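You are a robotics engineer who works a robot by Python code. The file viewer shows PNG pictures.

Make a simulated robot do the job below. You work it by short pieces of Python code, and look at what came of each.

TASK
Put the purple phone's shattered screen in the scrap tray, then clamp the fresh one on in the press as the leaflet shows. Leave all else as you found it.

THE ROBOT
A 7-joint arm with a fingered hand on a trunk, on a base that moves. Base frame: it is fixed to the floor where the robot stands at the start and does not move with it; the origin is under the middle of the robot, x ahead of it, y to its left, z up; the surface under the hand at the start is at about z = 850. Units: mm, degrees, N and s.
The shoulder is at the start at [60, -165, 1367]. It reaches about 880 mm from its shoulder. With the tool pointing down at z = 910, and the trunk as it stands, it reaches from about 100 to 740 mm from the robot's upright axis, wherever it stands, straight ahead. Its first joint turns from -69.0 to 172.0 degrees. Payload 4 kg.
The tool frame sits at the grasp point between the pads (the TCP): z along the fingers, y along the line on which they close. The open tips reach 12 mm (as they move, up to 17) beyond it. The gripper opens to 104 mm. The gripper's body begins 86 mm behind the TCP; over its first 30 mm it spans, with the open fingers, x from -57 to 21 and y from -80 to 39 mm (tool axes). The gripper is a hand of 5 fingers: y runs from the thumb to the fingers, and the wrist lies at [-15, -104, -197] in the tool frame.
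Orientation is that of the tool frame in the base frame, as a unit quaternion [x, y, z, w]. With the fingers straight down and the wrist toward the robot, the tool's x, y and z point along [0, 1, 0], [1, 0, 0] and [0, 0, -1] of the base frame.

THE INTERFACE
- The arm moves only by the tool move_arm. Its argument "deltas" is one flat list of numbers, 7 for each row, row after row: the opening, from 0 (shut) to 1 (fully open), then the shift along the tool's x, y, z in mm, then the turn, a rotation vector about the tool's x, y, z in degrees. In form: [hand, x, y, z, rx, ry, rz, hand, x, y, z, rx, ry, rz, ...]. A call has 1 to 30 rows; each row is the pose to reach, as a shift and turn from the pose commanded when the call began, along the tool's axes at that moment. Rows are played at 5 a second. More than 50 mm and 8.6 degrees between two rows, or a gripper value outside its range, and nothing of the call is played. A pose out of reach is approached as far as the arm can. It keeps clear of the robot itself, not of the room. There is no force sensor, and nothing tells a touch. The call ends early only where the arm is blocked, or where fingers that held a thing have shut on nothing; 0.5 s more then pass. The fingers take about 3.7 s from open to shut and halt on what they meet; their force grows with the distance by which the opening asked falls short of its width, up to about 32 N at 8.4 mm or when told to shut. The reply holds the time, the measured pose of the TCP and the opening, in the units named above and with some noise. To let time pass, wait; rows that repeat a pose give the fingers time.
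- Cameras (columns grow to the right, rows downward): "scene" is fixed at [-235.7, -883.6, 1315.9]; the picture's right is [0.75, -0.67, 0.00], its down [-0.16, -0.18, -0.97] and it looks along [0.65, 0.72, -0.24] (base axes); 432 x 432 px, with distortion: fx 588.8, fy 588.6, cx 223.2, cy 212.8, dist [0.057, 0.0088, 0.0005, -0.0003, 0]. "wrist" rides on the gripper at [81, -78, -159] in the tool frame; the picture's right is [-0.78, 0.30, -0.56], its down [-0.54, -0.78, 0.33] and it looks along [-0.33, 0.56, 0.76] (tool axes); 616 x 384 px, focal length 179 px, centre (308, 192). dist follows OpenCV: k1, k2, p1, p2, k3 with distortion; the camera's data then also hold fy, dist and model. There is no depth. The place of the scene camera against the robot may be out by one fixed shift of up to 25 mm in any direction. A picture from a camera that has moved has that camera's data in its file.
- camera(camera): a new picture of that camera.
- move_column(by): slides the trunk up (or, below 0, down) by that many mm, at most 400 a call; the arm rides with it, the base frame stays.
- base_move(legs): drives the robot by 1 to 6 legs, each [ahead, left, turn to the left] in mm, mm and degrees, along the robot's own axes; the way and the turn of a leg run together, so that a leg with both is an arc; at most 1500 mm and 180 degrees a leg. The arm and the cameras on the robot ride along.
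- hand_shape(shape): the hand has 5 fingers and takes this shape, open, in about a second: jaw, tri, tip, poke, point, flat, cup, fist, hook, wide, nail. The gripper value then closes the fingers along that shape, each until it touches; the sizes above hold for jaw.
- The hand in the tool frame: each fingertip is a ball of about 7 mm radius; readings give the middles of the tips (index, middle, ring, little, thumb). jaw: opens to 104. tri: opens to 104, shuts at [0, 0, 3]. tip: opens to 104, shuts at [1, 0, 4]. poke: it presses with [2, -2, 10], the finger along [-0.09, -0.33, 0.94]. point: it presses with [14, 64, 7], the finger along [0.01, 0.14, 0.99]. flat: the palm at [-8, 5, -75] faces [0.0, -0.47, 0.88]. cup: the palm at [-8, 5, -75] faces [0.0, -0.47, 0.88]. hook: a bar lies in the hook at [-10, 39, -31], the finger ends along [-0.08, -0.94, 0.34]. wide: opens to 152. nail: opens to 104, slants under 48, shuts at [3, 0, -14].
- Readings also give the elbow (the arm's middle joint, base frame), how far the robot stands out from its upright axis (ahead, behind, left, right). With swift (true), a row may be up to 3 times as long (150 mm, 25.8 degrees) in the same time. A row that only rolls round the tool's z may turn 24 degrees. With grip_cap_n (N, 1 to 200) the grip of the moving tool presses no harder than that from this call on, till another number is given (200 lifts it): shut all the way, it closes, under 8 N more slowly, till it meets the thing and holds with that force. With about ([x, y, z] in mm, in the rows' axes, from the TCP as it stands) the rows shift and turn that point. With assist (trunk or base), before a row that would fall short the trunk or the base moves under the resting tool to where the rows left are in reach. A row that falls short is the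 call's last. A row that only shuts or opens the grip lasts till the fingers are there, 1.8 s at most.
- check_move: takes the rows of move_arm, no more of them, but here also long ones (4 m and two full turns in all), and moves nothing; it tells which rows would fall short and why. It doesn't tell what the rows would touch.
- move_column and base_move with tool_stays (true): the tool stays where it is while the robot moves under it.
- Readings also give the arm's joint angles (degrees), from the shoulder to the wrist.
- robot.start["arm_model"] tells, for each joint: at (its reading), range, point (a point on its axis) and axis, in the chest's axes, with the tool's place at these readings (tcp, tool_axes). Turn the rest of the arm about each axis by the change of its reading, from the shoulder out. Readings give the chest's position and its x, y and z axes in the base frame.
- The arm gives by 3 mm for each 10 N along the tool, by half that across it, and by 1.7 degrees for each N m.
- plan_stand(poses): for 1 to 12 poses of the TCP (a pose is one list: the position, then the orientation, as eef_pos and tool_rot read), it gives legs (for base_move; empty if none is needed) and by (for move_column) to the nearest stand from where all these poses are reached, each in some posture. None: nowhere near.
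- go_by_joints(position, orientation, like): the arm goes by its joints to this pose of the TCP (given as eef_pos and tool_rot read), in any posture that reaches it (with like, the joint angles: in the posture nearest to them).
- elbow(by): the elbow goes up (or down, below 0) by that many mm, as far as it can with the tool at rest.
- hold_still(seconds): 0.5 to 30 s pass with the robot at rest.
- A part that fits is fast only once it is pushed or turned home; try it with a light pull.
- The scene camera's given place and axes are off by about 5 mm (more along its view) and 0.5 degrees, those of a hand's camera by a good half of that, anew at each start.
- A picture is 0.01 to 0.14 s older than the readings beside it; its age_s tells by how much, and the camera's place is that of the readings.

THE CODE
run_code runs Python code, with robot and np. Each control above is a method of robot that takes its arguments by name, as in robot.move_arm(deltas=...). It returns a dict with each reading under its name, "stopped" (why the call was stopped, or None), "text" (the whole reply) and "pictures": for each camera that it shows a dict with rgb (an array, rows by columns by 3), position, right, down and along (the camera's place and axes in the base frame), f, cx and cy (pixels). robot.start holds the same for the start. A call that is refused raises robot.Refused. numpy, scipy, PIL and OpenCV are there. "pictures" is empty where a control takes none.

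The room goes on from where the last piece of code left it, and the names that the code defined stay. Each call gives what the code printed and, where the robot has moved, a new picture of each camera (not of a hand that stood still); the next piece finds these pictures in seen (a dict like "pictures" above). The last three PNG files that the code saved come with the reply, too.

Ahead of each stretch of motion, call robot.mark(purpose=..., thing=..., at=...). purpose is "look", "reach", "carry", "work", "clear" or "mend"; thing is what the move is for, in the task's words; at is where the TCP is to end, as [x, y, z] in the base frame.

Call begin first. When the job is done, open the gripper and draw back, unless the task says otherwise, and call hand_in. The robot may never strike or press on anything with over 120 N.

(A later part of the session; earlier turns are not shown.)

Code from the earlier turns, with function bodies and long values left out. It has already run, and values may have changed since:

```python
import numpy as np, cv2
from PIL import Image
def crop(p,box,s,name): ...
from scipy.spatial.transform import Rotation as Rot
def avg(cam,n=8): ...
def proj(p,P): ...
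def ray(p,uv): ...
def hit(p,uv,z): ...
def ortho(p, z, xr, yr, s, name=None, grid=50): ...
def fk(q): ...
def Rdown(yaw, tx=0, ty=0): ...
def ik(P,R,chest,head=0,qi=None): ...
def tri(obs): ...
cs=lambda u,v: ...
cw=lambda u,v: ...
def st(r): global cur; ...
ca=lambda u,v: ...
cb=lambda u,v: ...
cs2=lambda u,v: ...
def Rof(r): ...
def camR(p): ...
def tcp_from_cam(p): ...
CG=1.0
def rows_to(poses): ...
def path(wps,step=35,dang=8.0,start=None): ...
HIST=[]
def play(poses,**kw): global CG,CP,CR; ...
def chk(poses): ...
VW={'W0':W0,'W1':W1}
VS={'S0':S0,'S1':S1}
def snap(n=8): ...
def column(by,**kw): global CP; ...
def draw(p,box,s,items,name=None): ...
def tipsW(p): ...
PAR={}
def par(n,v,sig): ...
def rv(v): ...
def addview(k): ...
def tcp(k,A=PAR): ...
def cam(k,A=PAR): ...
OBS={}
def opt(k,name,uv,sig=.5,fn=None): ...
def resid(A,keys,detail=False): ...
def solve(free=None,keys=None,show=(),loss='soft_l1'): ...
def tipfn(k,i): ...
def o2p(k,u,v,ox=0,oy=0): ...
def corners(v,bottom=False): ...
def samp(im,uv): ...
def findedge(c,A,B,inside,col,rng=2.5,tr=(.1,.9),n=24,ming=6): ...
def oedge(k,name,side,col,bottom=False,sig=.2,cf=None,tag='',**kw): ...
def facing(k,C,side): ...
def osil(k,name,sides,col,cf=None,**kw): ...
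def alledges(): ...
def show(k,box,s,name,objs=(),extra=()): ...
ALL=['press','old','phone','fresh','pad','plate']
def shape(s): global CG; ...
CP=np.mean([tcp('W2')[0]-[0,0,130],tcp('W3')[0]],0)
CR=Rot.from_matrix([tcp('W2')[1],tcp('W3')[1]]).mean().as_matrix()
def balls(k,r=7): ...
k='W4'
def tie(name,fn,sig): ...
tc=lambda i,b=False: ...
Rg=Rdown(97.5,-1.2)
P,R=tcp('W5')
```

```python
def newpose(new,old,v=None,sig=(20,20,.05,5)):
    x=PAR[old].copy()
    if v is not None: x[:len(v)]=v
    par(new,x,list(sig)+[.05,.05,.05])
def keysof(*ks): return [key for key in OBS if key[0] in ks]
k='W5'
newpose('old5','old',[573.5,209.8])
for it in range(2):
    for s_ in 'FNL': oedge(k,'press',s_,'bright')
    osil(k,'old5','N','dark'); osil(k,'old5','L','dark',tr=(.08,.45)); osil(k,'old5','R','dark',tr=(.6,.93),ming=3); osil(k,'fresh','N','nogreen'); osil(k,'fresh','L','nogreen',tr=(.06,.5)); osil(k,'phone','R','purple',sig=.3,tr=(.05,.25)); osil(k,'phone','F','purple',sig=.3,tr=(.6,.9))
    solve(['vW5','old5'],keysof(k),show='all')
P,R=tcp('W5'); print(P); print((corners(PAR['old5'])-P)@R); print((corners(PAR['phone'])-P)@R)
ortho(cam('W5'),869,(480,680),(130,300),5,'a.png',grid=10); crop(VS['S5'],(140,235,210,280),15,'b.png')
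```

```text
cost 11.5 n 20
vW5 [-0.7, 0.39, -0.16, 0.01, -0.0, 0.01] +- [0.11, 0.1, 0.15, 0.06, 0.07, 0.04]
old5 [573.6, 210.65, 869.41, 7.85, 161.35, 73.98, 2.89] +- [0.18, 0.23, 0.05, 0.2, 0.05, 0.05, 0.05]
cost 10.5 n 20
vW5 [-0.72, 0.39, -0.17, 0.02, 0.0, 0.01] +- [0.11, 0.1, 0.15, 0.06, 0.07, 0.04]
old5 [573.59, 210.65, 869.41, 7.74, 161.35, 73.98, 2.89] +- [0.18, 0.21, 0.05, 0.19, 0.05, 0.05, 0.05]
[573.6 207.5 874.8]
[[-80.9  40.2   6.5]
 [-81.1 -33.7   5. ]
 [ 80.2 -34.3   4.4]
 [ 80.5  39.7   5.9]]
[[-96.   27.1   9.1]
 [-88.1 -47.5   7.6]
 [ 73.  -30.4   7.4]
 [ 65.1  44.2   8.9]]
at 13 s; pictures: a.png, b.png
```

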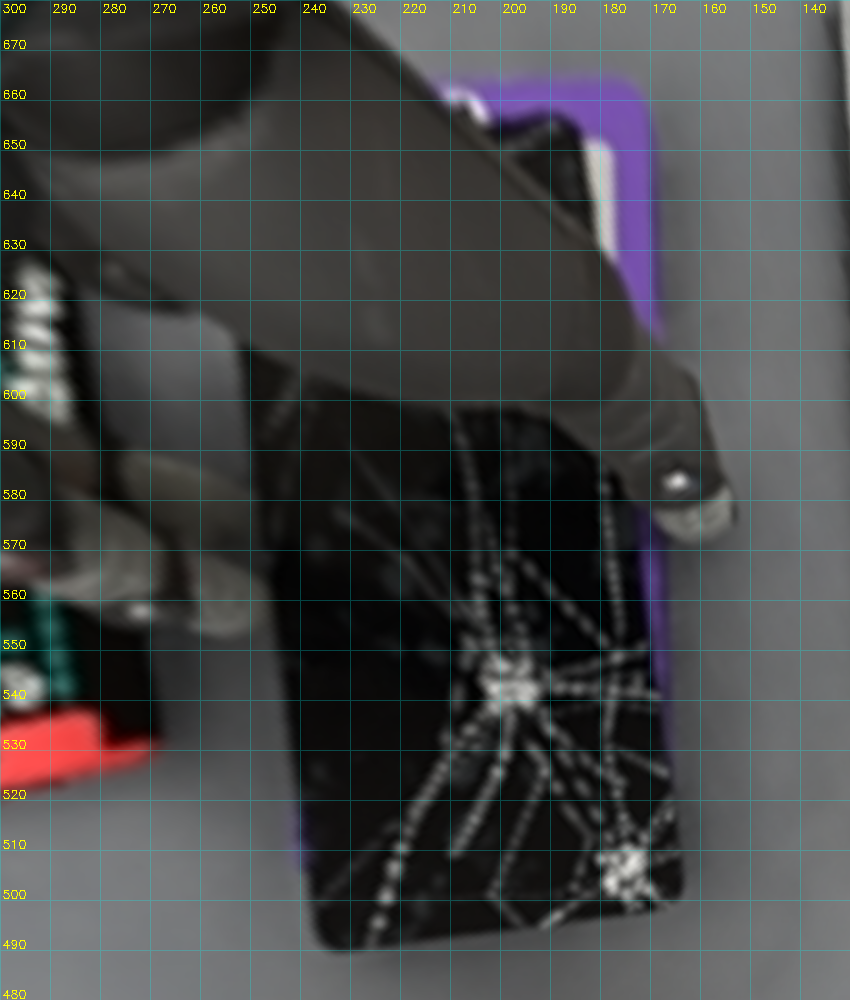

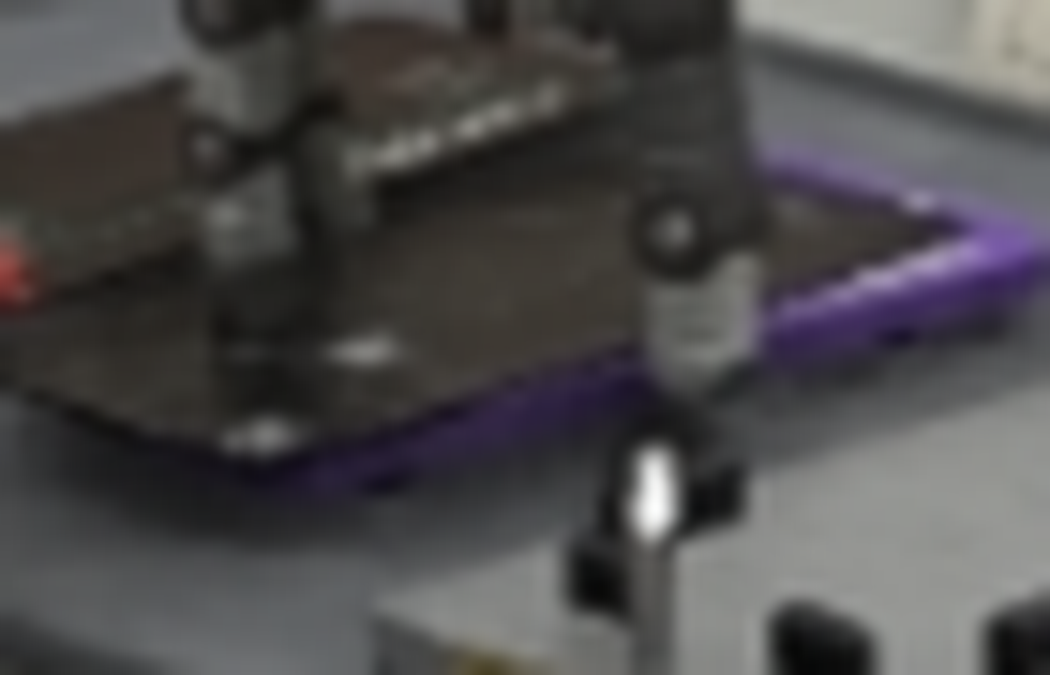

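```python
Rg=Rdown(97.6,-0.55)
p1=CP+[0.2,-1.2,0.5]
play([(p1,Rg,0.72),(p1,Rg,0.55),(p1,Rg,0.55)],grip_cap_n=7)
robot.mark(purpose='carry',thing="shattered screen",at=[760,541,864])
play(path([(p1+[0,0,12],Rg,0.55,4)]))
w,s=snap(); addview('W6')
show('S6',(110,205,230,290),10,'a.png',[]); show('W6',(205,140,375,310),6,'b.png',['phone'],balls('W6'));
```

```text
t 14.3 pos [574.3, 206.4, 875.4] rot [-0.066, 0.998, 0.004, 0.0] w 70.7 stopped None
  q [37.9, 58.1, -43.7, 87.8, 101.7, -78.2, -77.9] base [78.0, 419.8, 4.5] chest [78.5, 416.9, 1236.5]
  rows 3 meas-cmd [ 0.3 -0.2 -0.7] [-0.09, -0.04, -0.03]
  tips [[8.8, 42.2, 4.9], [-8.8, 42.0, 3.9], [-25.4, -7.2, -61.7], [-35.8, -7.4, -68.1], [0.3, -43.4, 2.9]]
t 15.4 pos [573.5, 206.4, 885.6] rot [-0.066, 0.998, 0.003, -0.001] w 54.0 stopped stopped in row 3: the held thing left the tool; the commanded pose is now the measured one
  q [38.5, 58.7, -43.2, 88.9, 102.0, -79.1, -76.7] base [78.0, 419.7, 4.5] chest [78.7, 416.5, 1236.5]
  rows 3 meas-cmd [-0.5 -0.2 -2.5] [-0.21, 0.06, -0.03]
  tips [[7.3, 33.7, 3.4], [-9.1, 34.7, 4.4], [-25.1, -6.7, -59.8], [-36.9, -7.9, -65.7], [-0.8, -34.2, 3.0]]
time: 15.4
eef_pos: [573.5, 206.4, 885.6]
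tool_rot: [-0.066, 0.998, 0.003, -0.001]
grip_width: 54.0
shape: tri
fingertips: [[7.3, 33.7, 3.4], [-9.1, 34.7, 4.4], [-25.1, -6.7, -59.8], [-36.9, -7.9, -65.7], [-0.8, -34.2, 3.0]]
joint angles: [38.5, 58.7, -43.2, 88.9, 102.0, -79.1, -76.7]
elbow: [301.7, -9.3, 1097.7]
joints allow a turn about the tool's z of: [160.0, -120.0]
trunk travel left (down, up): [-731.0, 179.0]
robot x, y, heading: [78.0, 419.7, 4.5]
stands out: [545.0, 240.0, 240.0, 527.0]
chest position: [78.7, 416.5, 1236.5]
chest axes: [[0.9965, 0.0841, -0.0021], [-0.0841, 0.9965, 0.0034], [0.0024, -0.0033, 1.0]]
stopped in row 3: the held thing left the tool; the commanded pose is now the measured one
view 6
at 15 s; pictures: scene, wrist, a.png, b.png
```

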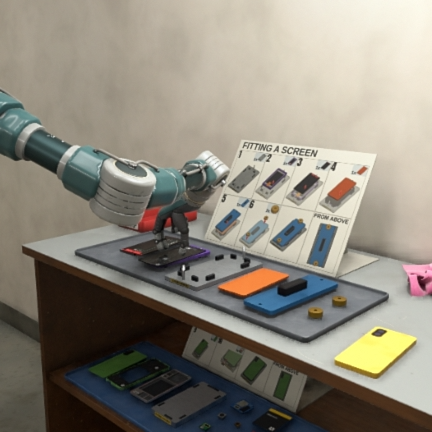

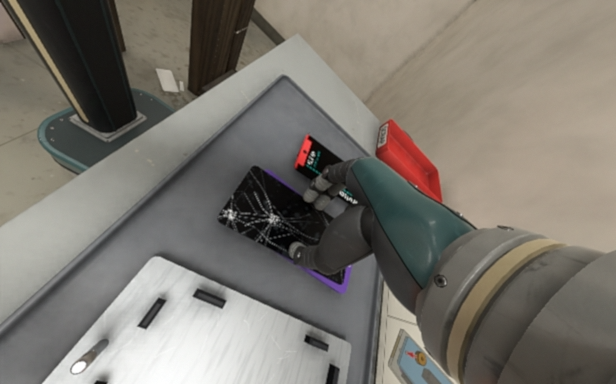

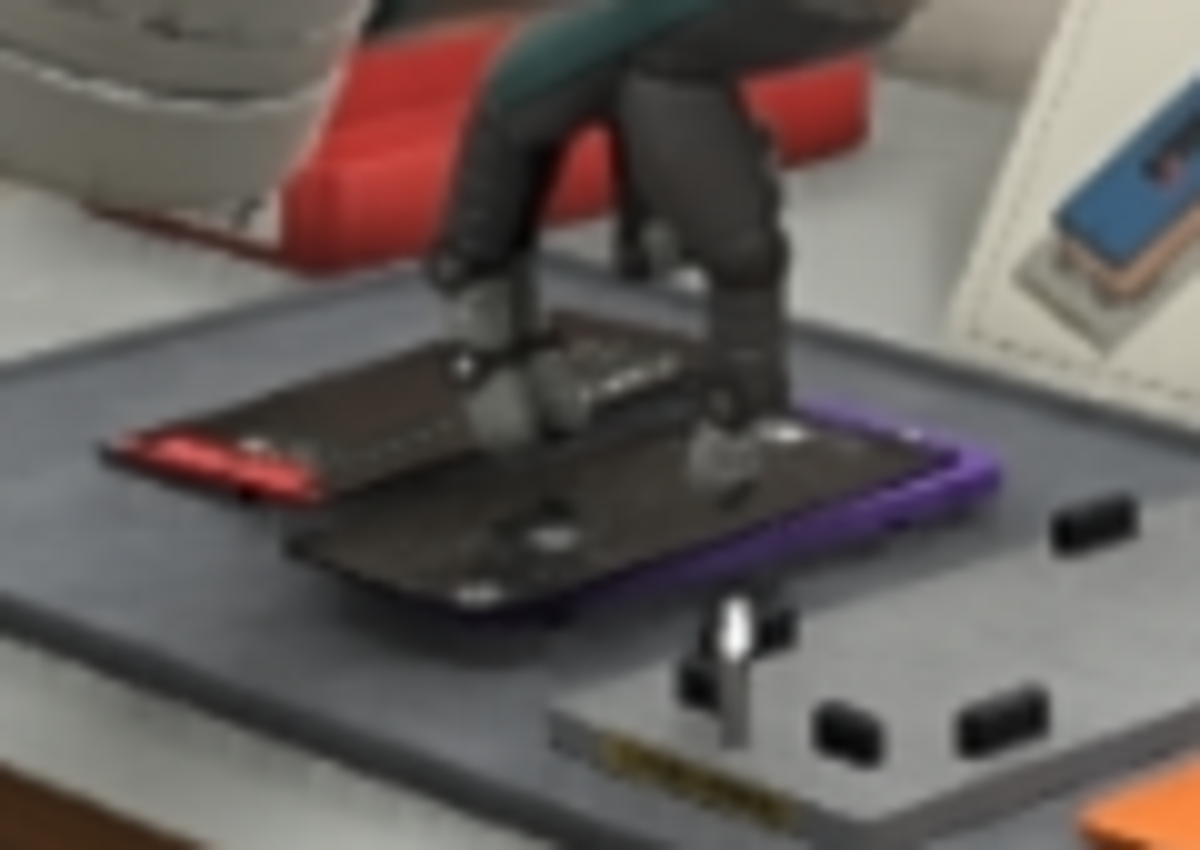

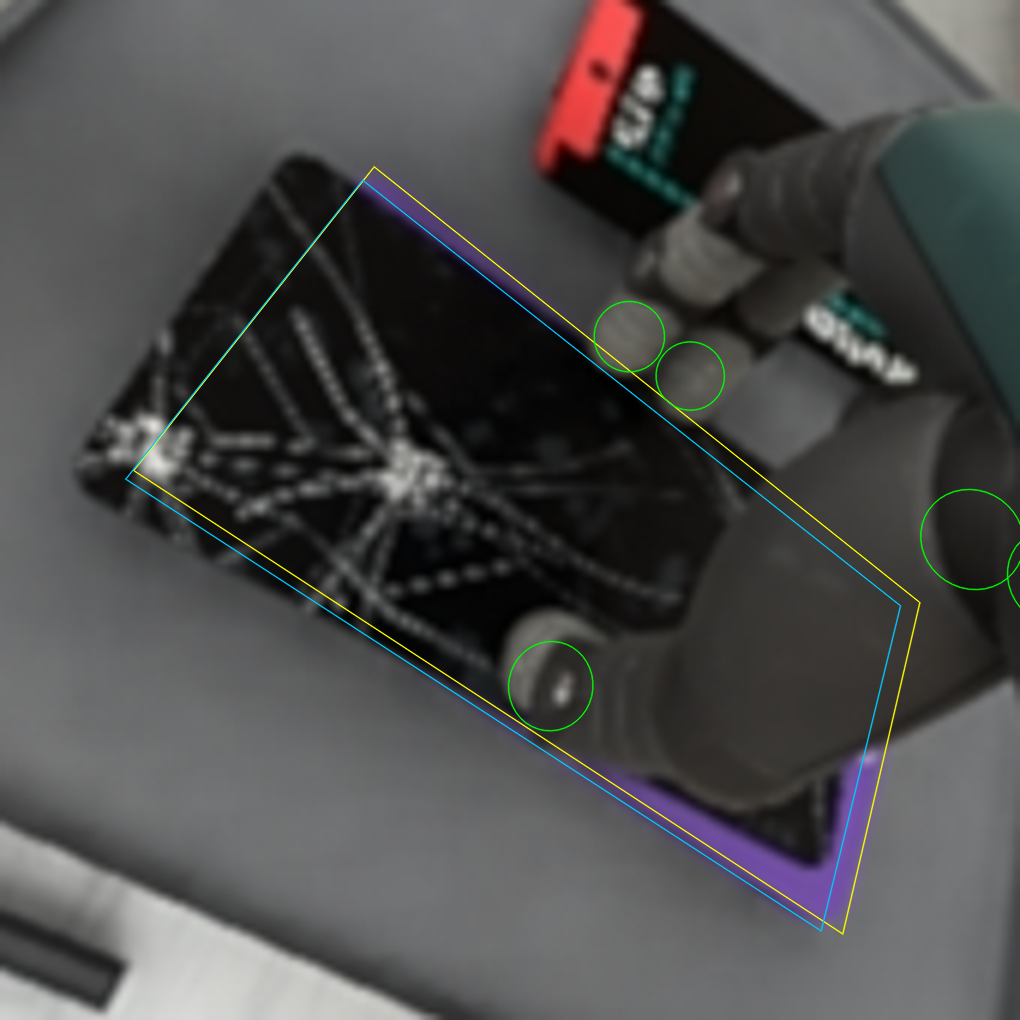

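```python
k='W6'
newpose('old6','old',[574,206]); newpose('phone6','phone',sig=(1,3,.05,1))
for it in range(2):
    for s_ in 'FNL': oedge(k,'press',s_,'bright')
    osil(k,'old6','N','dark'); osil(k,'old6','L','dark',tr=(.08,.6)); osil(k,'old6','R','dark',tr=(.5,.93),ming=3); osil(k,'fresh','N','nogreen'); osil(k,'fresh','L','nogreen',tr=(.06,.5)); osil(k,'phone6','R','purple',sig=.3,tr=(.05,.35)); osil(k,'phone6','F','purple',sig=.3,tr=(.6,.9))
    solve(['vW6','old6','phone6'],keysof(k),show='all' if it else ())
print(PAR['phone'],tcp('W6')[0])
def plane(k,O,U,V,ur,vr,s,grid=5,gain=1.6):
    c=cam(k); us=ur[0]+np.arange(int((ur[1]-ur[0])*s))/s; vs=vr[0]+np.arange(int((vr[1]-vr[0])*s))/s
    P=O+us[None,:,None]*U+vs[:,None,None]*V; uv=proj(c,P).astype(np.float32); im=cv2.remap(c['rgb'],uv[...,0],uv[...,1],cv2.INTER_LANCZOS4)
    im=(255*(im/255.)**(1/gain)).astype(np.uint8); o=im.copy()
    if grid:
        for u in np.arange(np.ceil(ur[0]/grid)*grid,ur[1],grid): cv2.line(o,(int(round((u-ur[0])*s)),0),(int(round((u-ur[0])*s)),9999),(255,0,0) if u==0 else (0,255,255),1)
        for v in np.arange(np.ceil(vr[0]/grid)*grid,vr[1],grid): cv2.line(o,(0,int(round((v-vr[0])*s))),(9999,int(round((v-vr[0])*s))),(255,0,0) if v==0 else (0,255,255),1)
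    im=cv2.addWeighted(im,.7,o,.3,0); cv2.putText(im,k,(3,14),0,.5,(255,255,0),1); return im
def face(k,O,ur=(-20,20),vr=(-35,20),s=8,**kw):
    d=O-cam(k)['position']; d/=np.linalg.norm(d); U=np.cross(d,[0,0,1.]); U/=np.linalg.norm(U); V=np.cross(d,U); return plane(k,O,U,V,ur,vr,s,**kw)
def tipw(k,i): return tipfn('W'+k[1:],i)(PAR)
Image.fromarray(np.vstack([np.hstack([face(c+n,tipw(c+n,4)) for n in '2456']) for c in 'SW'])).save('a.png')
Image.fromarray(np.vstack([np.hstack([face(c+n,tipw(c+n,0)) for n in '2456']) for c in 'SW'])).save('b.png')
```

```text
cost 4.8 n 20
cost 4.5 n 20
vW6 [-0.11, -0.07, 0.39, -0.0, -0.02, 0.02] +- [0.12, 0.11, 0.16, 0.06, 0.07, 0.04]
old6 [573.44, 206.27, 869.41, 6.65, 161.35, 73.98, 2.89] +- [0.18, 0.19, 0.05, 0.17, 0.05, 0.05, 0.05]
phone6 [585.18, 207.7, 866.54, 1.78, 162.01, 75.03, 6.14] +- [0.38, 0.47, 0.05, 0.47, 0.05, 0.05, 0.05]
[585.2 207.6 866.5   1.5 162.   75.    6.1] [573.3 206.5 886.7]
at 15 s; pictures: a.png, b.png
```

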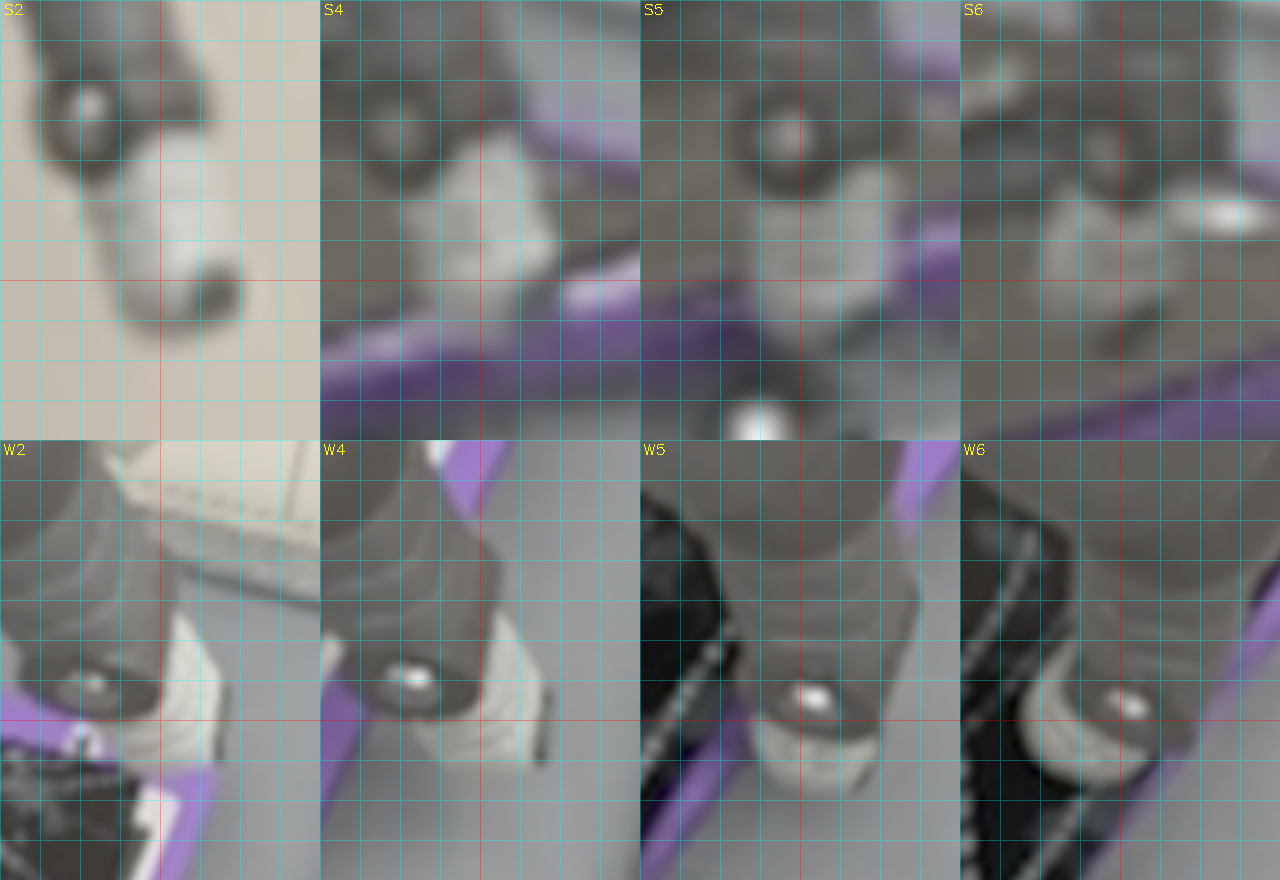

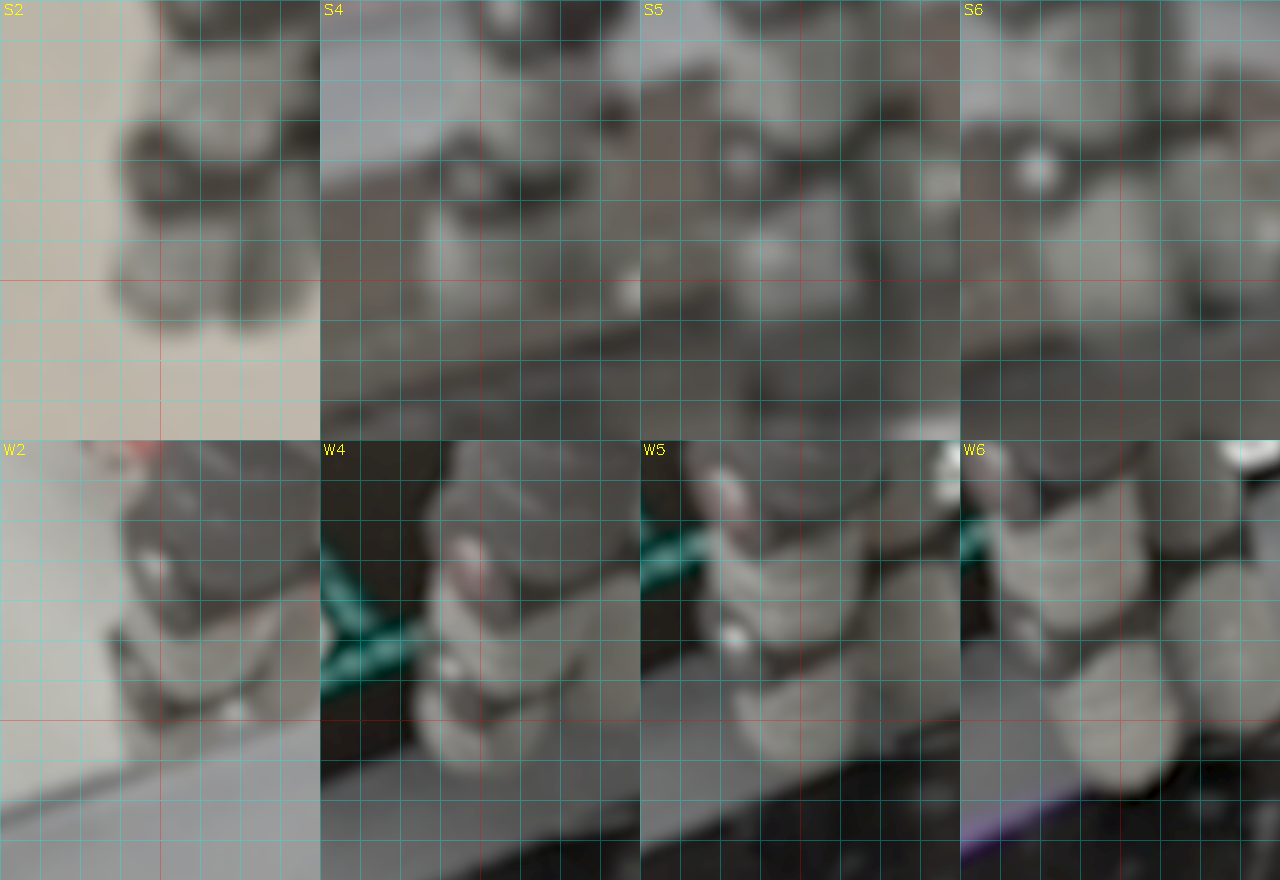

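```python
CP,CR=tcp('W6')
robot.mark(purpose='mend',thing="shattered screen",at=[573.5,207.4,873.2])
Rg=Rdown(92.0,-1.0); p1=np.array([573.5,207.4,873.2])
play([(p1+[0,0,10],Rg,0.85),(p1+[0,0,10],Rg,0.85),(p1+[0,0,10],Rg,0.85),(p1+[0,0,9],Rg,0.85),(p1+[0,0,8],Rg,0.85),(p1+[0,0,6],Rg,0.85),(p1+[0,0,3],Rg,0.85),(p1,Rg,0.85),(p1,Rg,0.55),(p1,Rg,0.55)],grip_cap_n=7)
w,s=snap(); addview('W7')
k='W7'
newpose('old7','old',[573.5,207.3,869.41,2.5])
for it in range(2):
    for s_ in 'FNL': oedge(k,'press',s_,'bright')
    osil(k,'old7','N','dark'); osil(k,'old7','L','dark',tr=(.08,.6)); osil(k,'old7','R','dark',tr=(.5,.93),ming=3); osil(k,'fresh','N','nogreen'); osil(k,'fresh','L','nogreen',tr=(.06,.5))
    solve(['vW7','old7'],keysof(k),show='all' if it else ())
print(tcp(k)[0])
show('S7',(110,205,230,290),10,'a.png',[]); show('W7',(205,140,375,310),6,'b.png',['phone'],balls('W7'));
```

```text
t 18.8 pos [573.5, 207.5, 872.8] rot [-0.017, 1.0, 0.011, 0.001] w 71.1 stopped None
  q [35.5, 59.4, -42.4, 89.7, 101.8, -74.0, -73.5] base [78.0, 419.8, 4.5] chest [78.6, 416.6, 1236.5]
  rows 10 meas-cmd [ 0.   0.1 -0.4] [0.26, -0.13, -0.05]
  tips [[9.5, 41.4, 4.0], [-9.2, 42.6, 4.6], [-25.9, -6.8, -61.9], [-36.4, -7.7, -67.6], [-0.9, -44.0, 2.6]]
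view 7
cost 6.6 n 16
cost 9.3 n 16
vW7 [0.01, 0.82, 0.66, -0.0, -0.04, 0.1] +- [0.11, 0.1, 0.16, 0.06, 0.07, 0.04]
old7 [573.03, 207.02, 869.41, 4.95, 161.35, 73.97, 2.89] +- [0.17, 0.24, 0.05, 0.18, 0.05, 0.05, 0.05]
[573.  208.1 873.7]
at 19 s; pictures: scene, wrist, a.png, b.png
```

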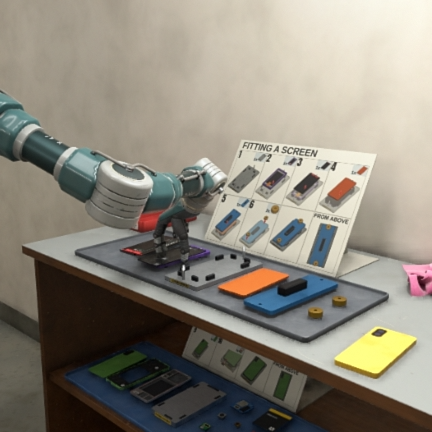

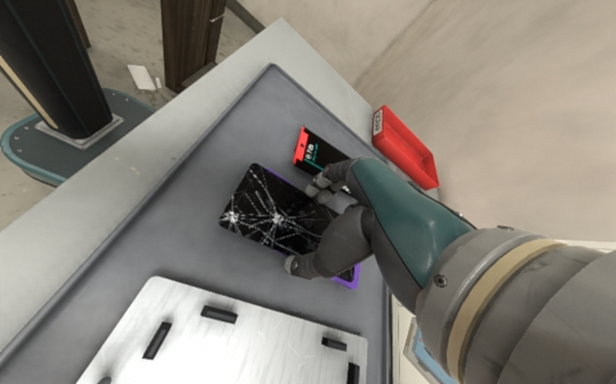

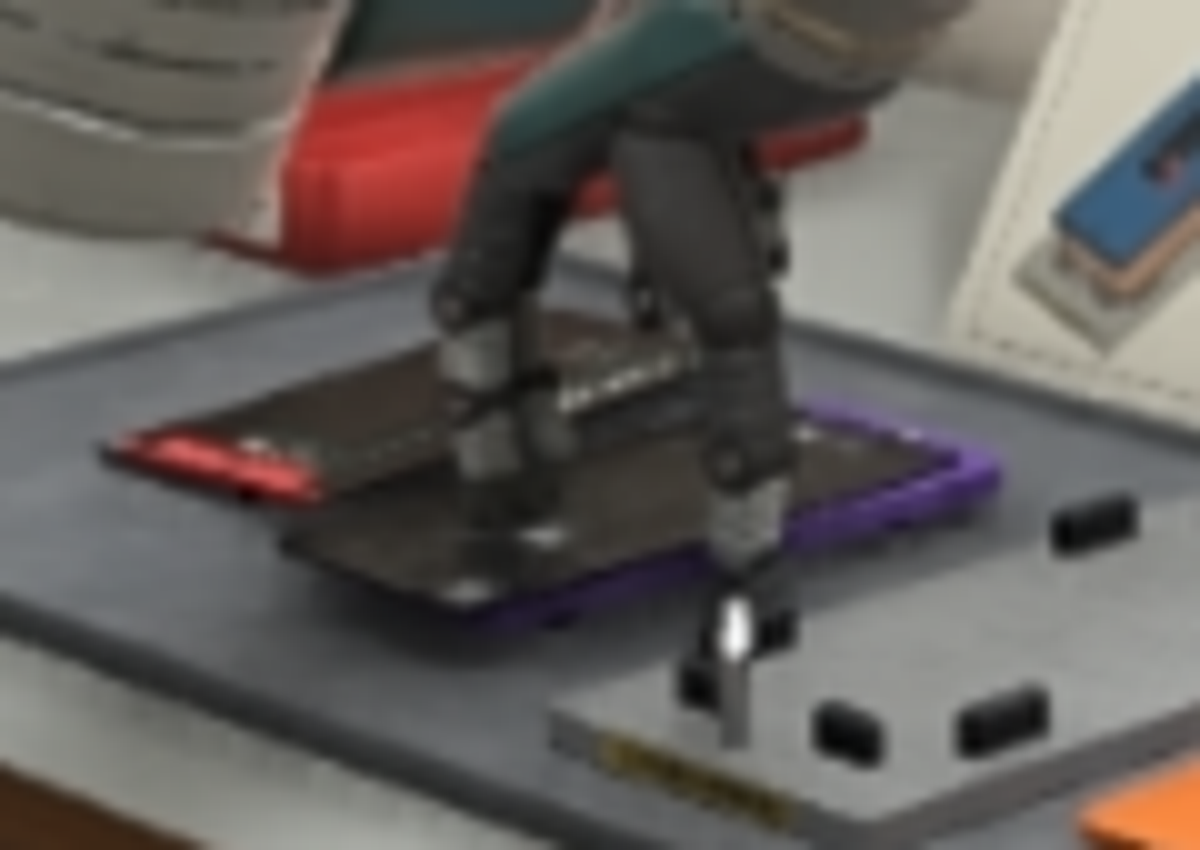

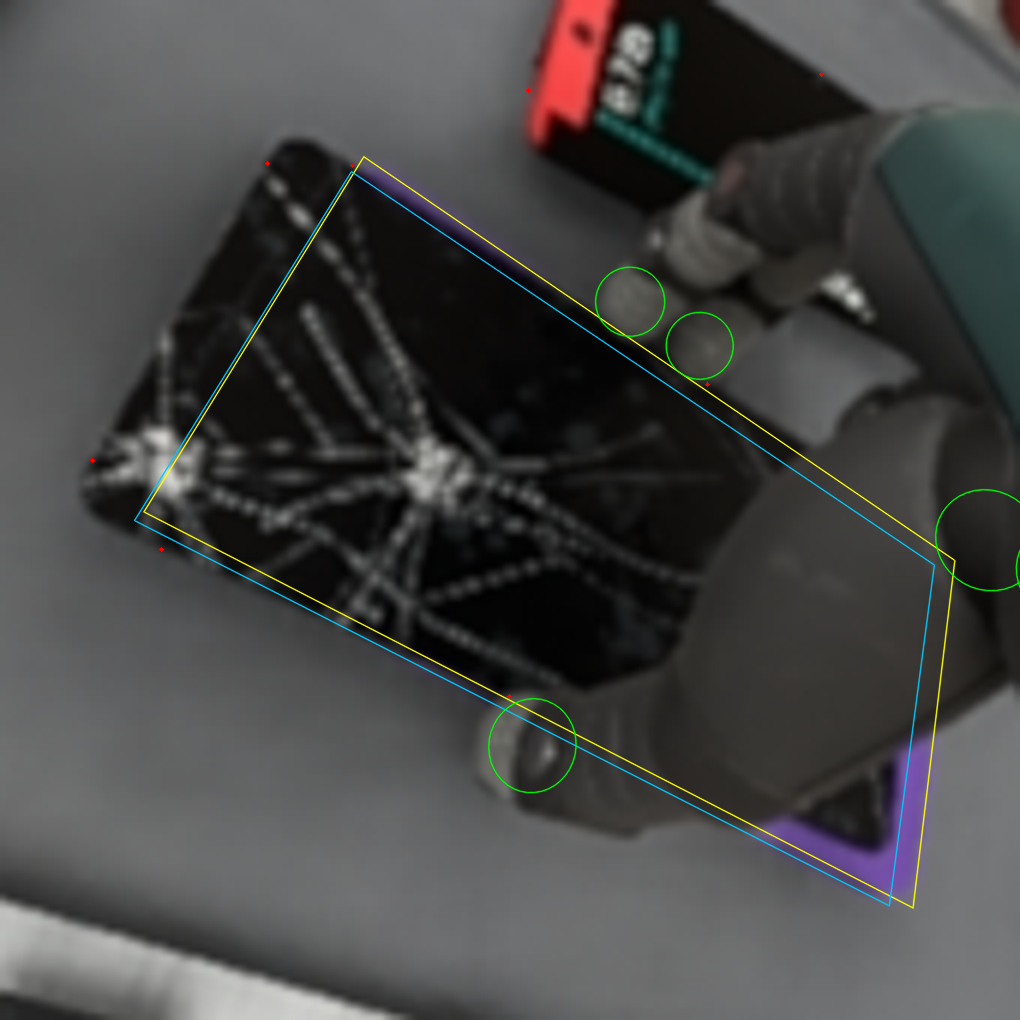

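```python
robot.mark(purpose='carry',thing="shattered screen",at=[760,541,864])
play(path([(CP+[0,0,9],Rg,0.55,3)]))
w,s=snap(); addview('W8')
show('S8',(110,205,230,290),10,'a.png',[]); show('W8',(205,140,375,310),6,'b.png',['phone'],balls('W8'));
```

```text
t 20.0 pos [574.3, 207.4, 882.9] rot [-0.017, 1.0, 0.01, 0.0] w 65.1 stopped None
  q [36.0, 59.9, -42.1, 90.4, 102.0, -74.6, -72.6] base [78.0, 419.8, 4.5] chest [78.6, 416.5, 1236.5]
  rows 3 meas-cmd [0.8 0.  0.7] [0.15, -0.01, -0.05]
  tips [[8.5, 37.0, 4.2], [-8.8, 39.6, 4.1], [-25.6, -4.1, -66.6], [-37.2, -4.5, -71.7], [0.5, -40.6, 2.7]]
view 8
at 20 s; pictures: scene, wrist, a.png, b.png
```

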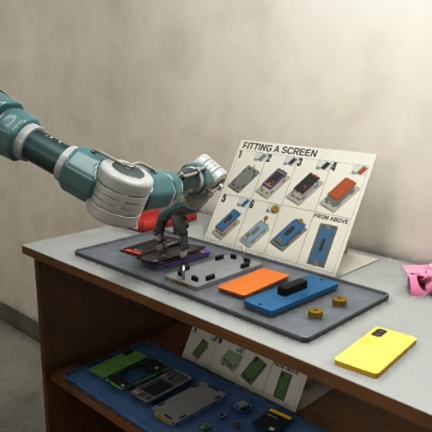

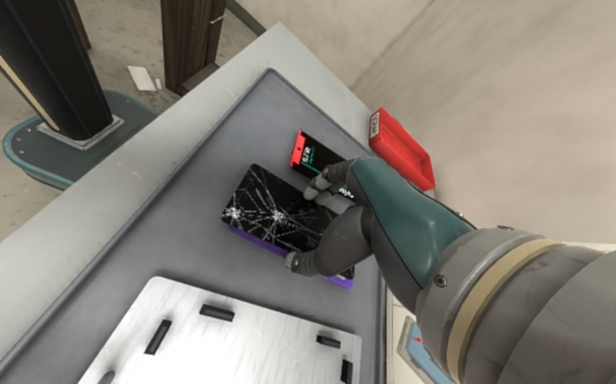

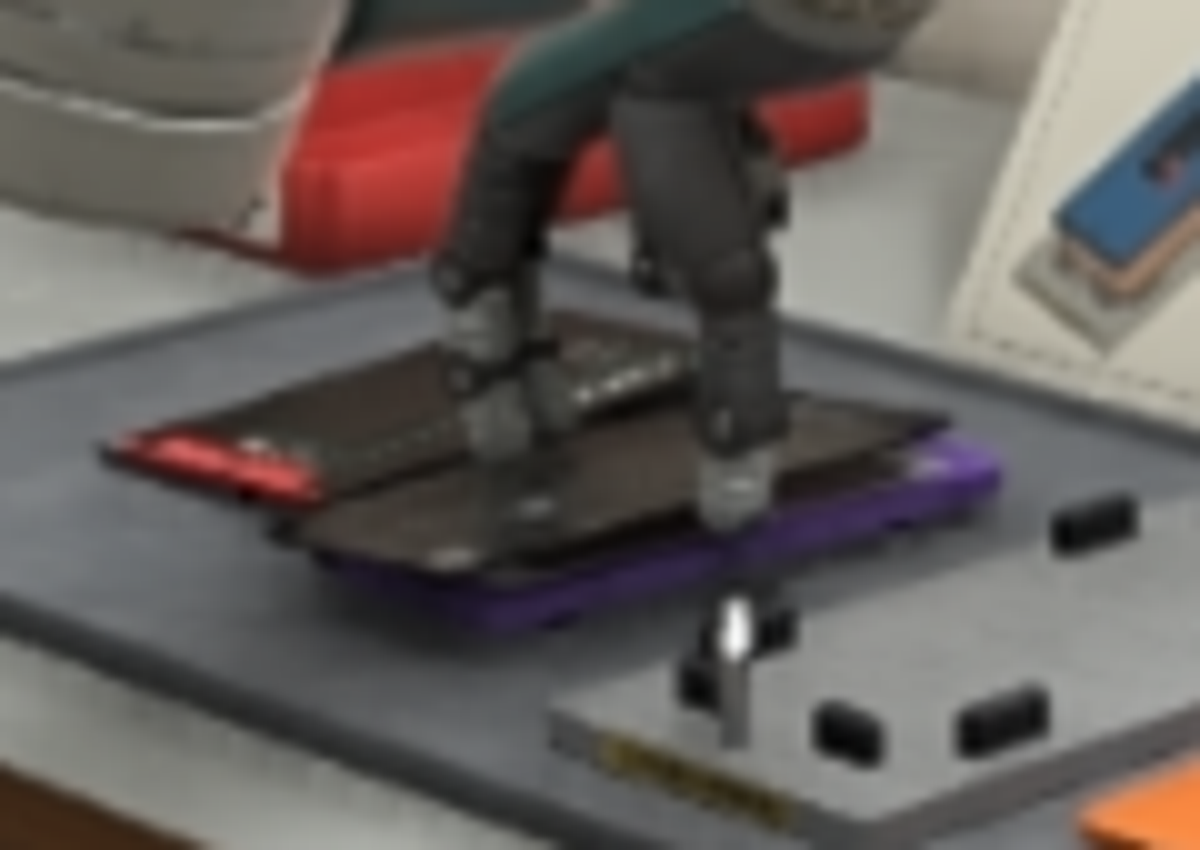

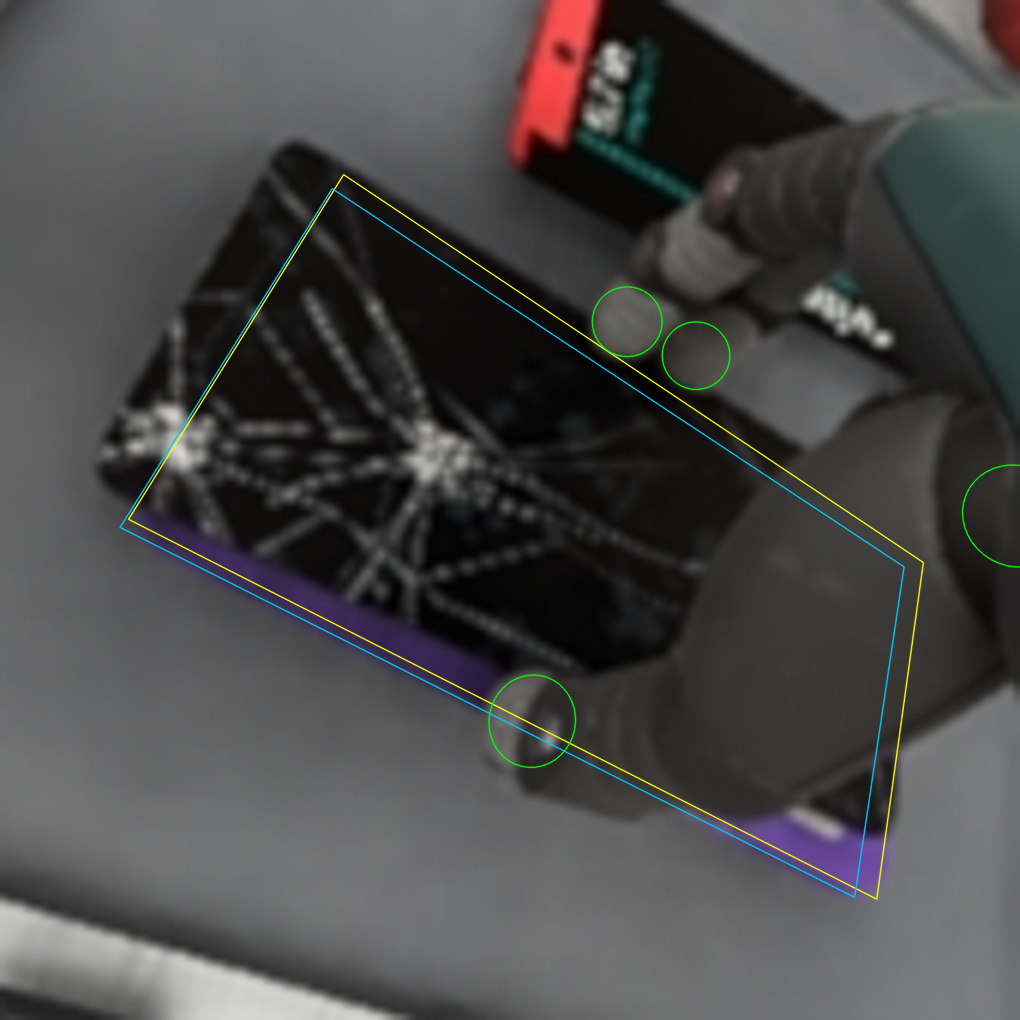

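```python
r=st(robot.hold_still(seconds=0.5)); print(r['fingertips'])
w,s=snap(); addview('W9')
Image.fromarray(np.vstack([np.hstack([face(c+n,tipw(c+n,4)) for n in '5789']) for c in 'SW'])).save('a.png')
Image.fromarray(np.vstack([np.hstack([face(c+n,tipw(c+n,0)) for n in '5789']) for c in 'SW'])).save('b.png')
g=lambda im,ga=1.5:(255*(im/255.)**(1/ga)).astype(np.uint8)
Image.fromarray(np.vstack([g(draw(cam(k),(125,232,220,275),12,[])) for k in('S7','S9')])).save('c.png')
```

```text
t 20.6 pos [574.4, 207.5, 883.0] rot [-0.017, 1.0, 0.01, 0.0] w 65.0 stopped None
  q [36.0, 59.8, -42.1, 90.4, 102.0, -74.7, -72.6] base [78.0, 419.8, 4.5] chest [78.7, 416.5, 1236.5]
[[8.5, 37.0, 4.2], [-8.8, 39.6, 4.1], [-25.6, -4.1, -66.6], [-37.2, -4.5, -71.7], [0.5, -40.6, 2.7]]
view 9
at 21 s; pictures: scene, wrist, a.png, b.png, c.png
```

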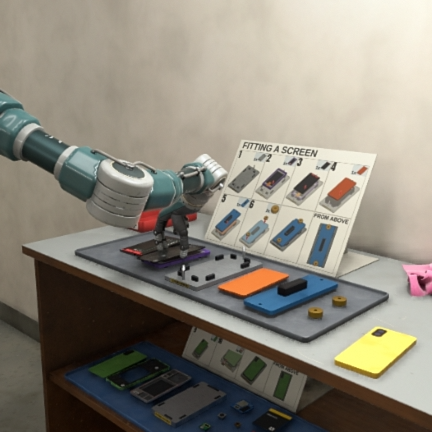

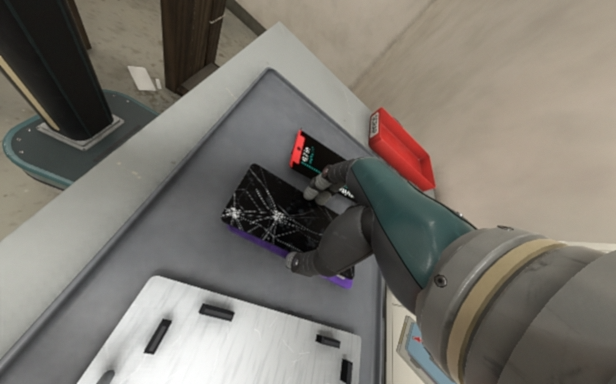

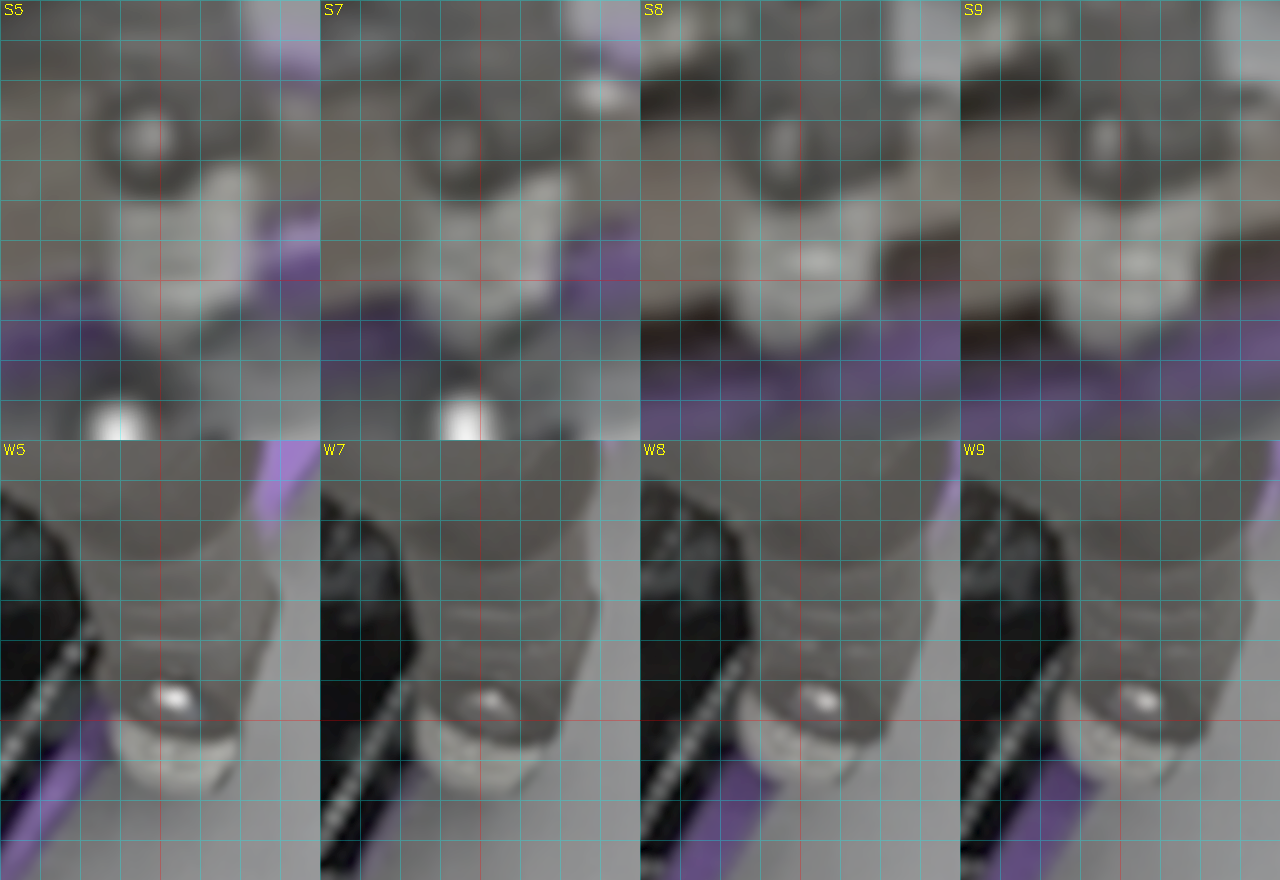

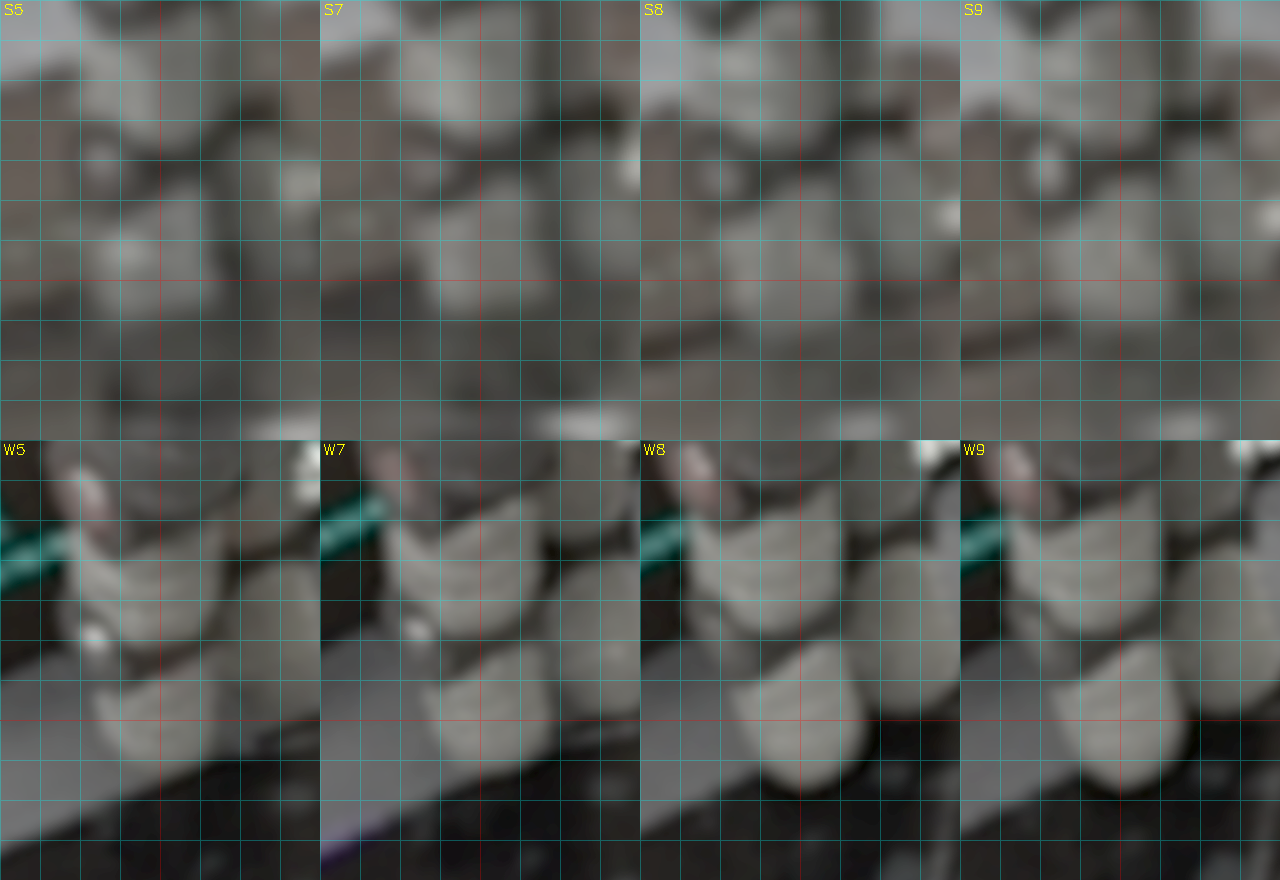

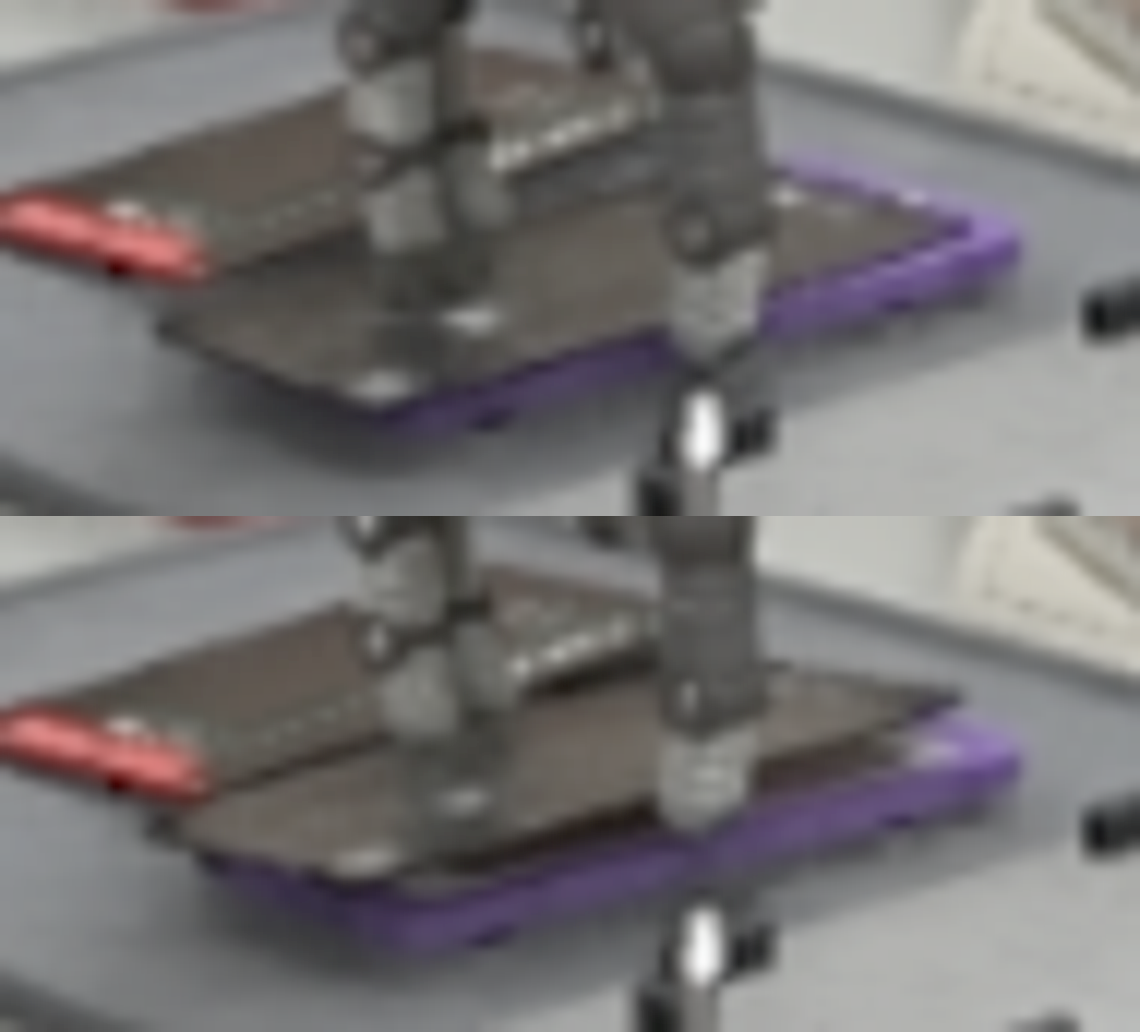

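```python
def corners(v,bottom=False):
    cx,cy,z,a,L,W,t=v[:7]; R=rv([0,0,a])
    if len(v)>7: R=R@rv([v[7],v[8],0])
    u,w,n=R.T; c=np.array([cx,cy,z])-n*(t if bottom else 0)
    return np.array([c+u*L/2+w*W/2,c+u*L/2-w*W/2,c-u*L/2-w*W/2,c-u*L/2+w*W/2])
def newpose6(new,old,v,tilt=(0,0),sig=(20,20,10,5),ts=8):
    x=np.r_[PAR[old][:7],tilt]; x[:len(v)]=v; par(new,x,list(sig)+[.05,.05,.05,ts,ts])
def crackfn(name,i):
    o=PAR['old']; loc=rv([0,0,o[3]]).T@(PAR['crack%d'%i]-o[:3]); loc[2]=0
    return lambda A:A[name][:3]+rv([0,0,A[name][3]])@rv([A[name][7],A[name][8],0])@loc
k='W9'; newpose6('old9','old',[573,210.3,875.5,5.5],(-6,0))
for it in range(3):
    for s_ in 'FNL': oedge(k,'press',s_,'bright')
    osil(k,'old9','N','dark'); osil(k,'old9','L','dark',tr=(.08,.4)); osil(k,'old9','R','dark',tr=(.5,.93),ming=3); osil(k,'fresh','N','nogreen'); osil(k,'fresh','L','nogreen',tr=(.06,.5))
    for s_ in 'NR': oedge('S9','old9',s_,'bright',rng=1.5,ming=2,sig=.4)
    oedge('S9','old9','F','dark',rng=1.5,ming=2,sig=.3,tr=(.3,.9)); oedge('S9','old9','L','bright',rng=1.5,ming=1.5,sig=.4,tr=(.08,.4))
    solve(['vW9','old9'],keysof(k,'S9'),show='all' if it==2 else ())
print(tcp(k)[0]); print(corners(PAR['old9'])); P,R=tcp(k); print((corners(PAR['old9'])-P)@R)
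show('S9',(125,222,220,285),12,'a.png',['old9'],balls('S9')); show('W9',(205,140,375,310),6,'b.png',['old9'],balls('W9'));
```

```text
cost 7.3 n 24
cost 7.2 n 24
cost 6.7 n 24
vW9 [-0.2, 0.55, -0.43, 0.01, 0.01, 0.02] +- [0.11, 0.11, 0.17, 0.06, 0.07, 0.04]
old9 [573.45, 210.76, 874.88, 4.17, 161.35, 73.98, 2.89, -5.22, -0.62] +- [0.18, 0.28, 0.35, 0.2, 0.05, 0.05, 0.05, 0.38, 0.27]
[573.6 208.  882.5]
[[651.2 253.4 872.4]
 [656.6 179.9 879.1]
 [495.7 168.1 877.4]
 [490.3 241.6 870.6]]
[[-79.2  42.5  11.1]
 [-82.  -31.    2.8]
 [ 79.2 -37.3   4.3]
 [ 82.   36.1  12.6]]
at 21 s; pictures: a.png, b.png
```

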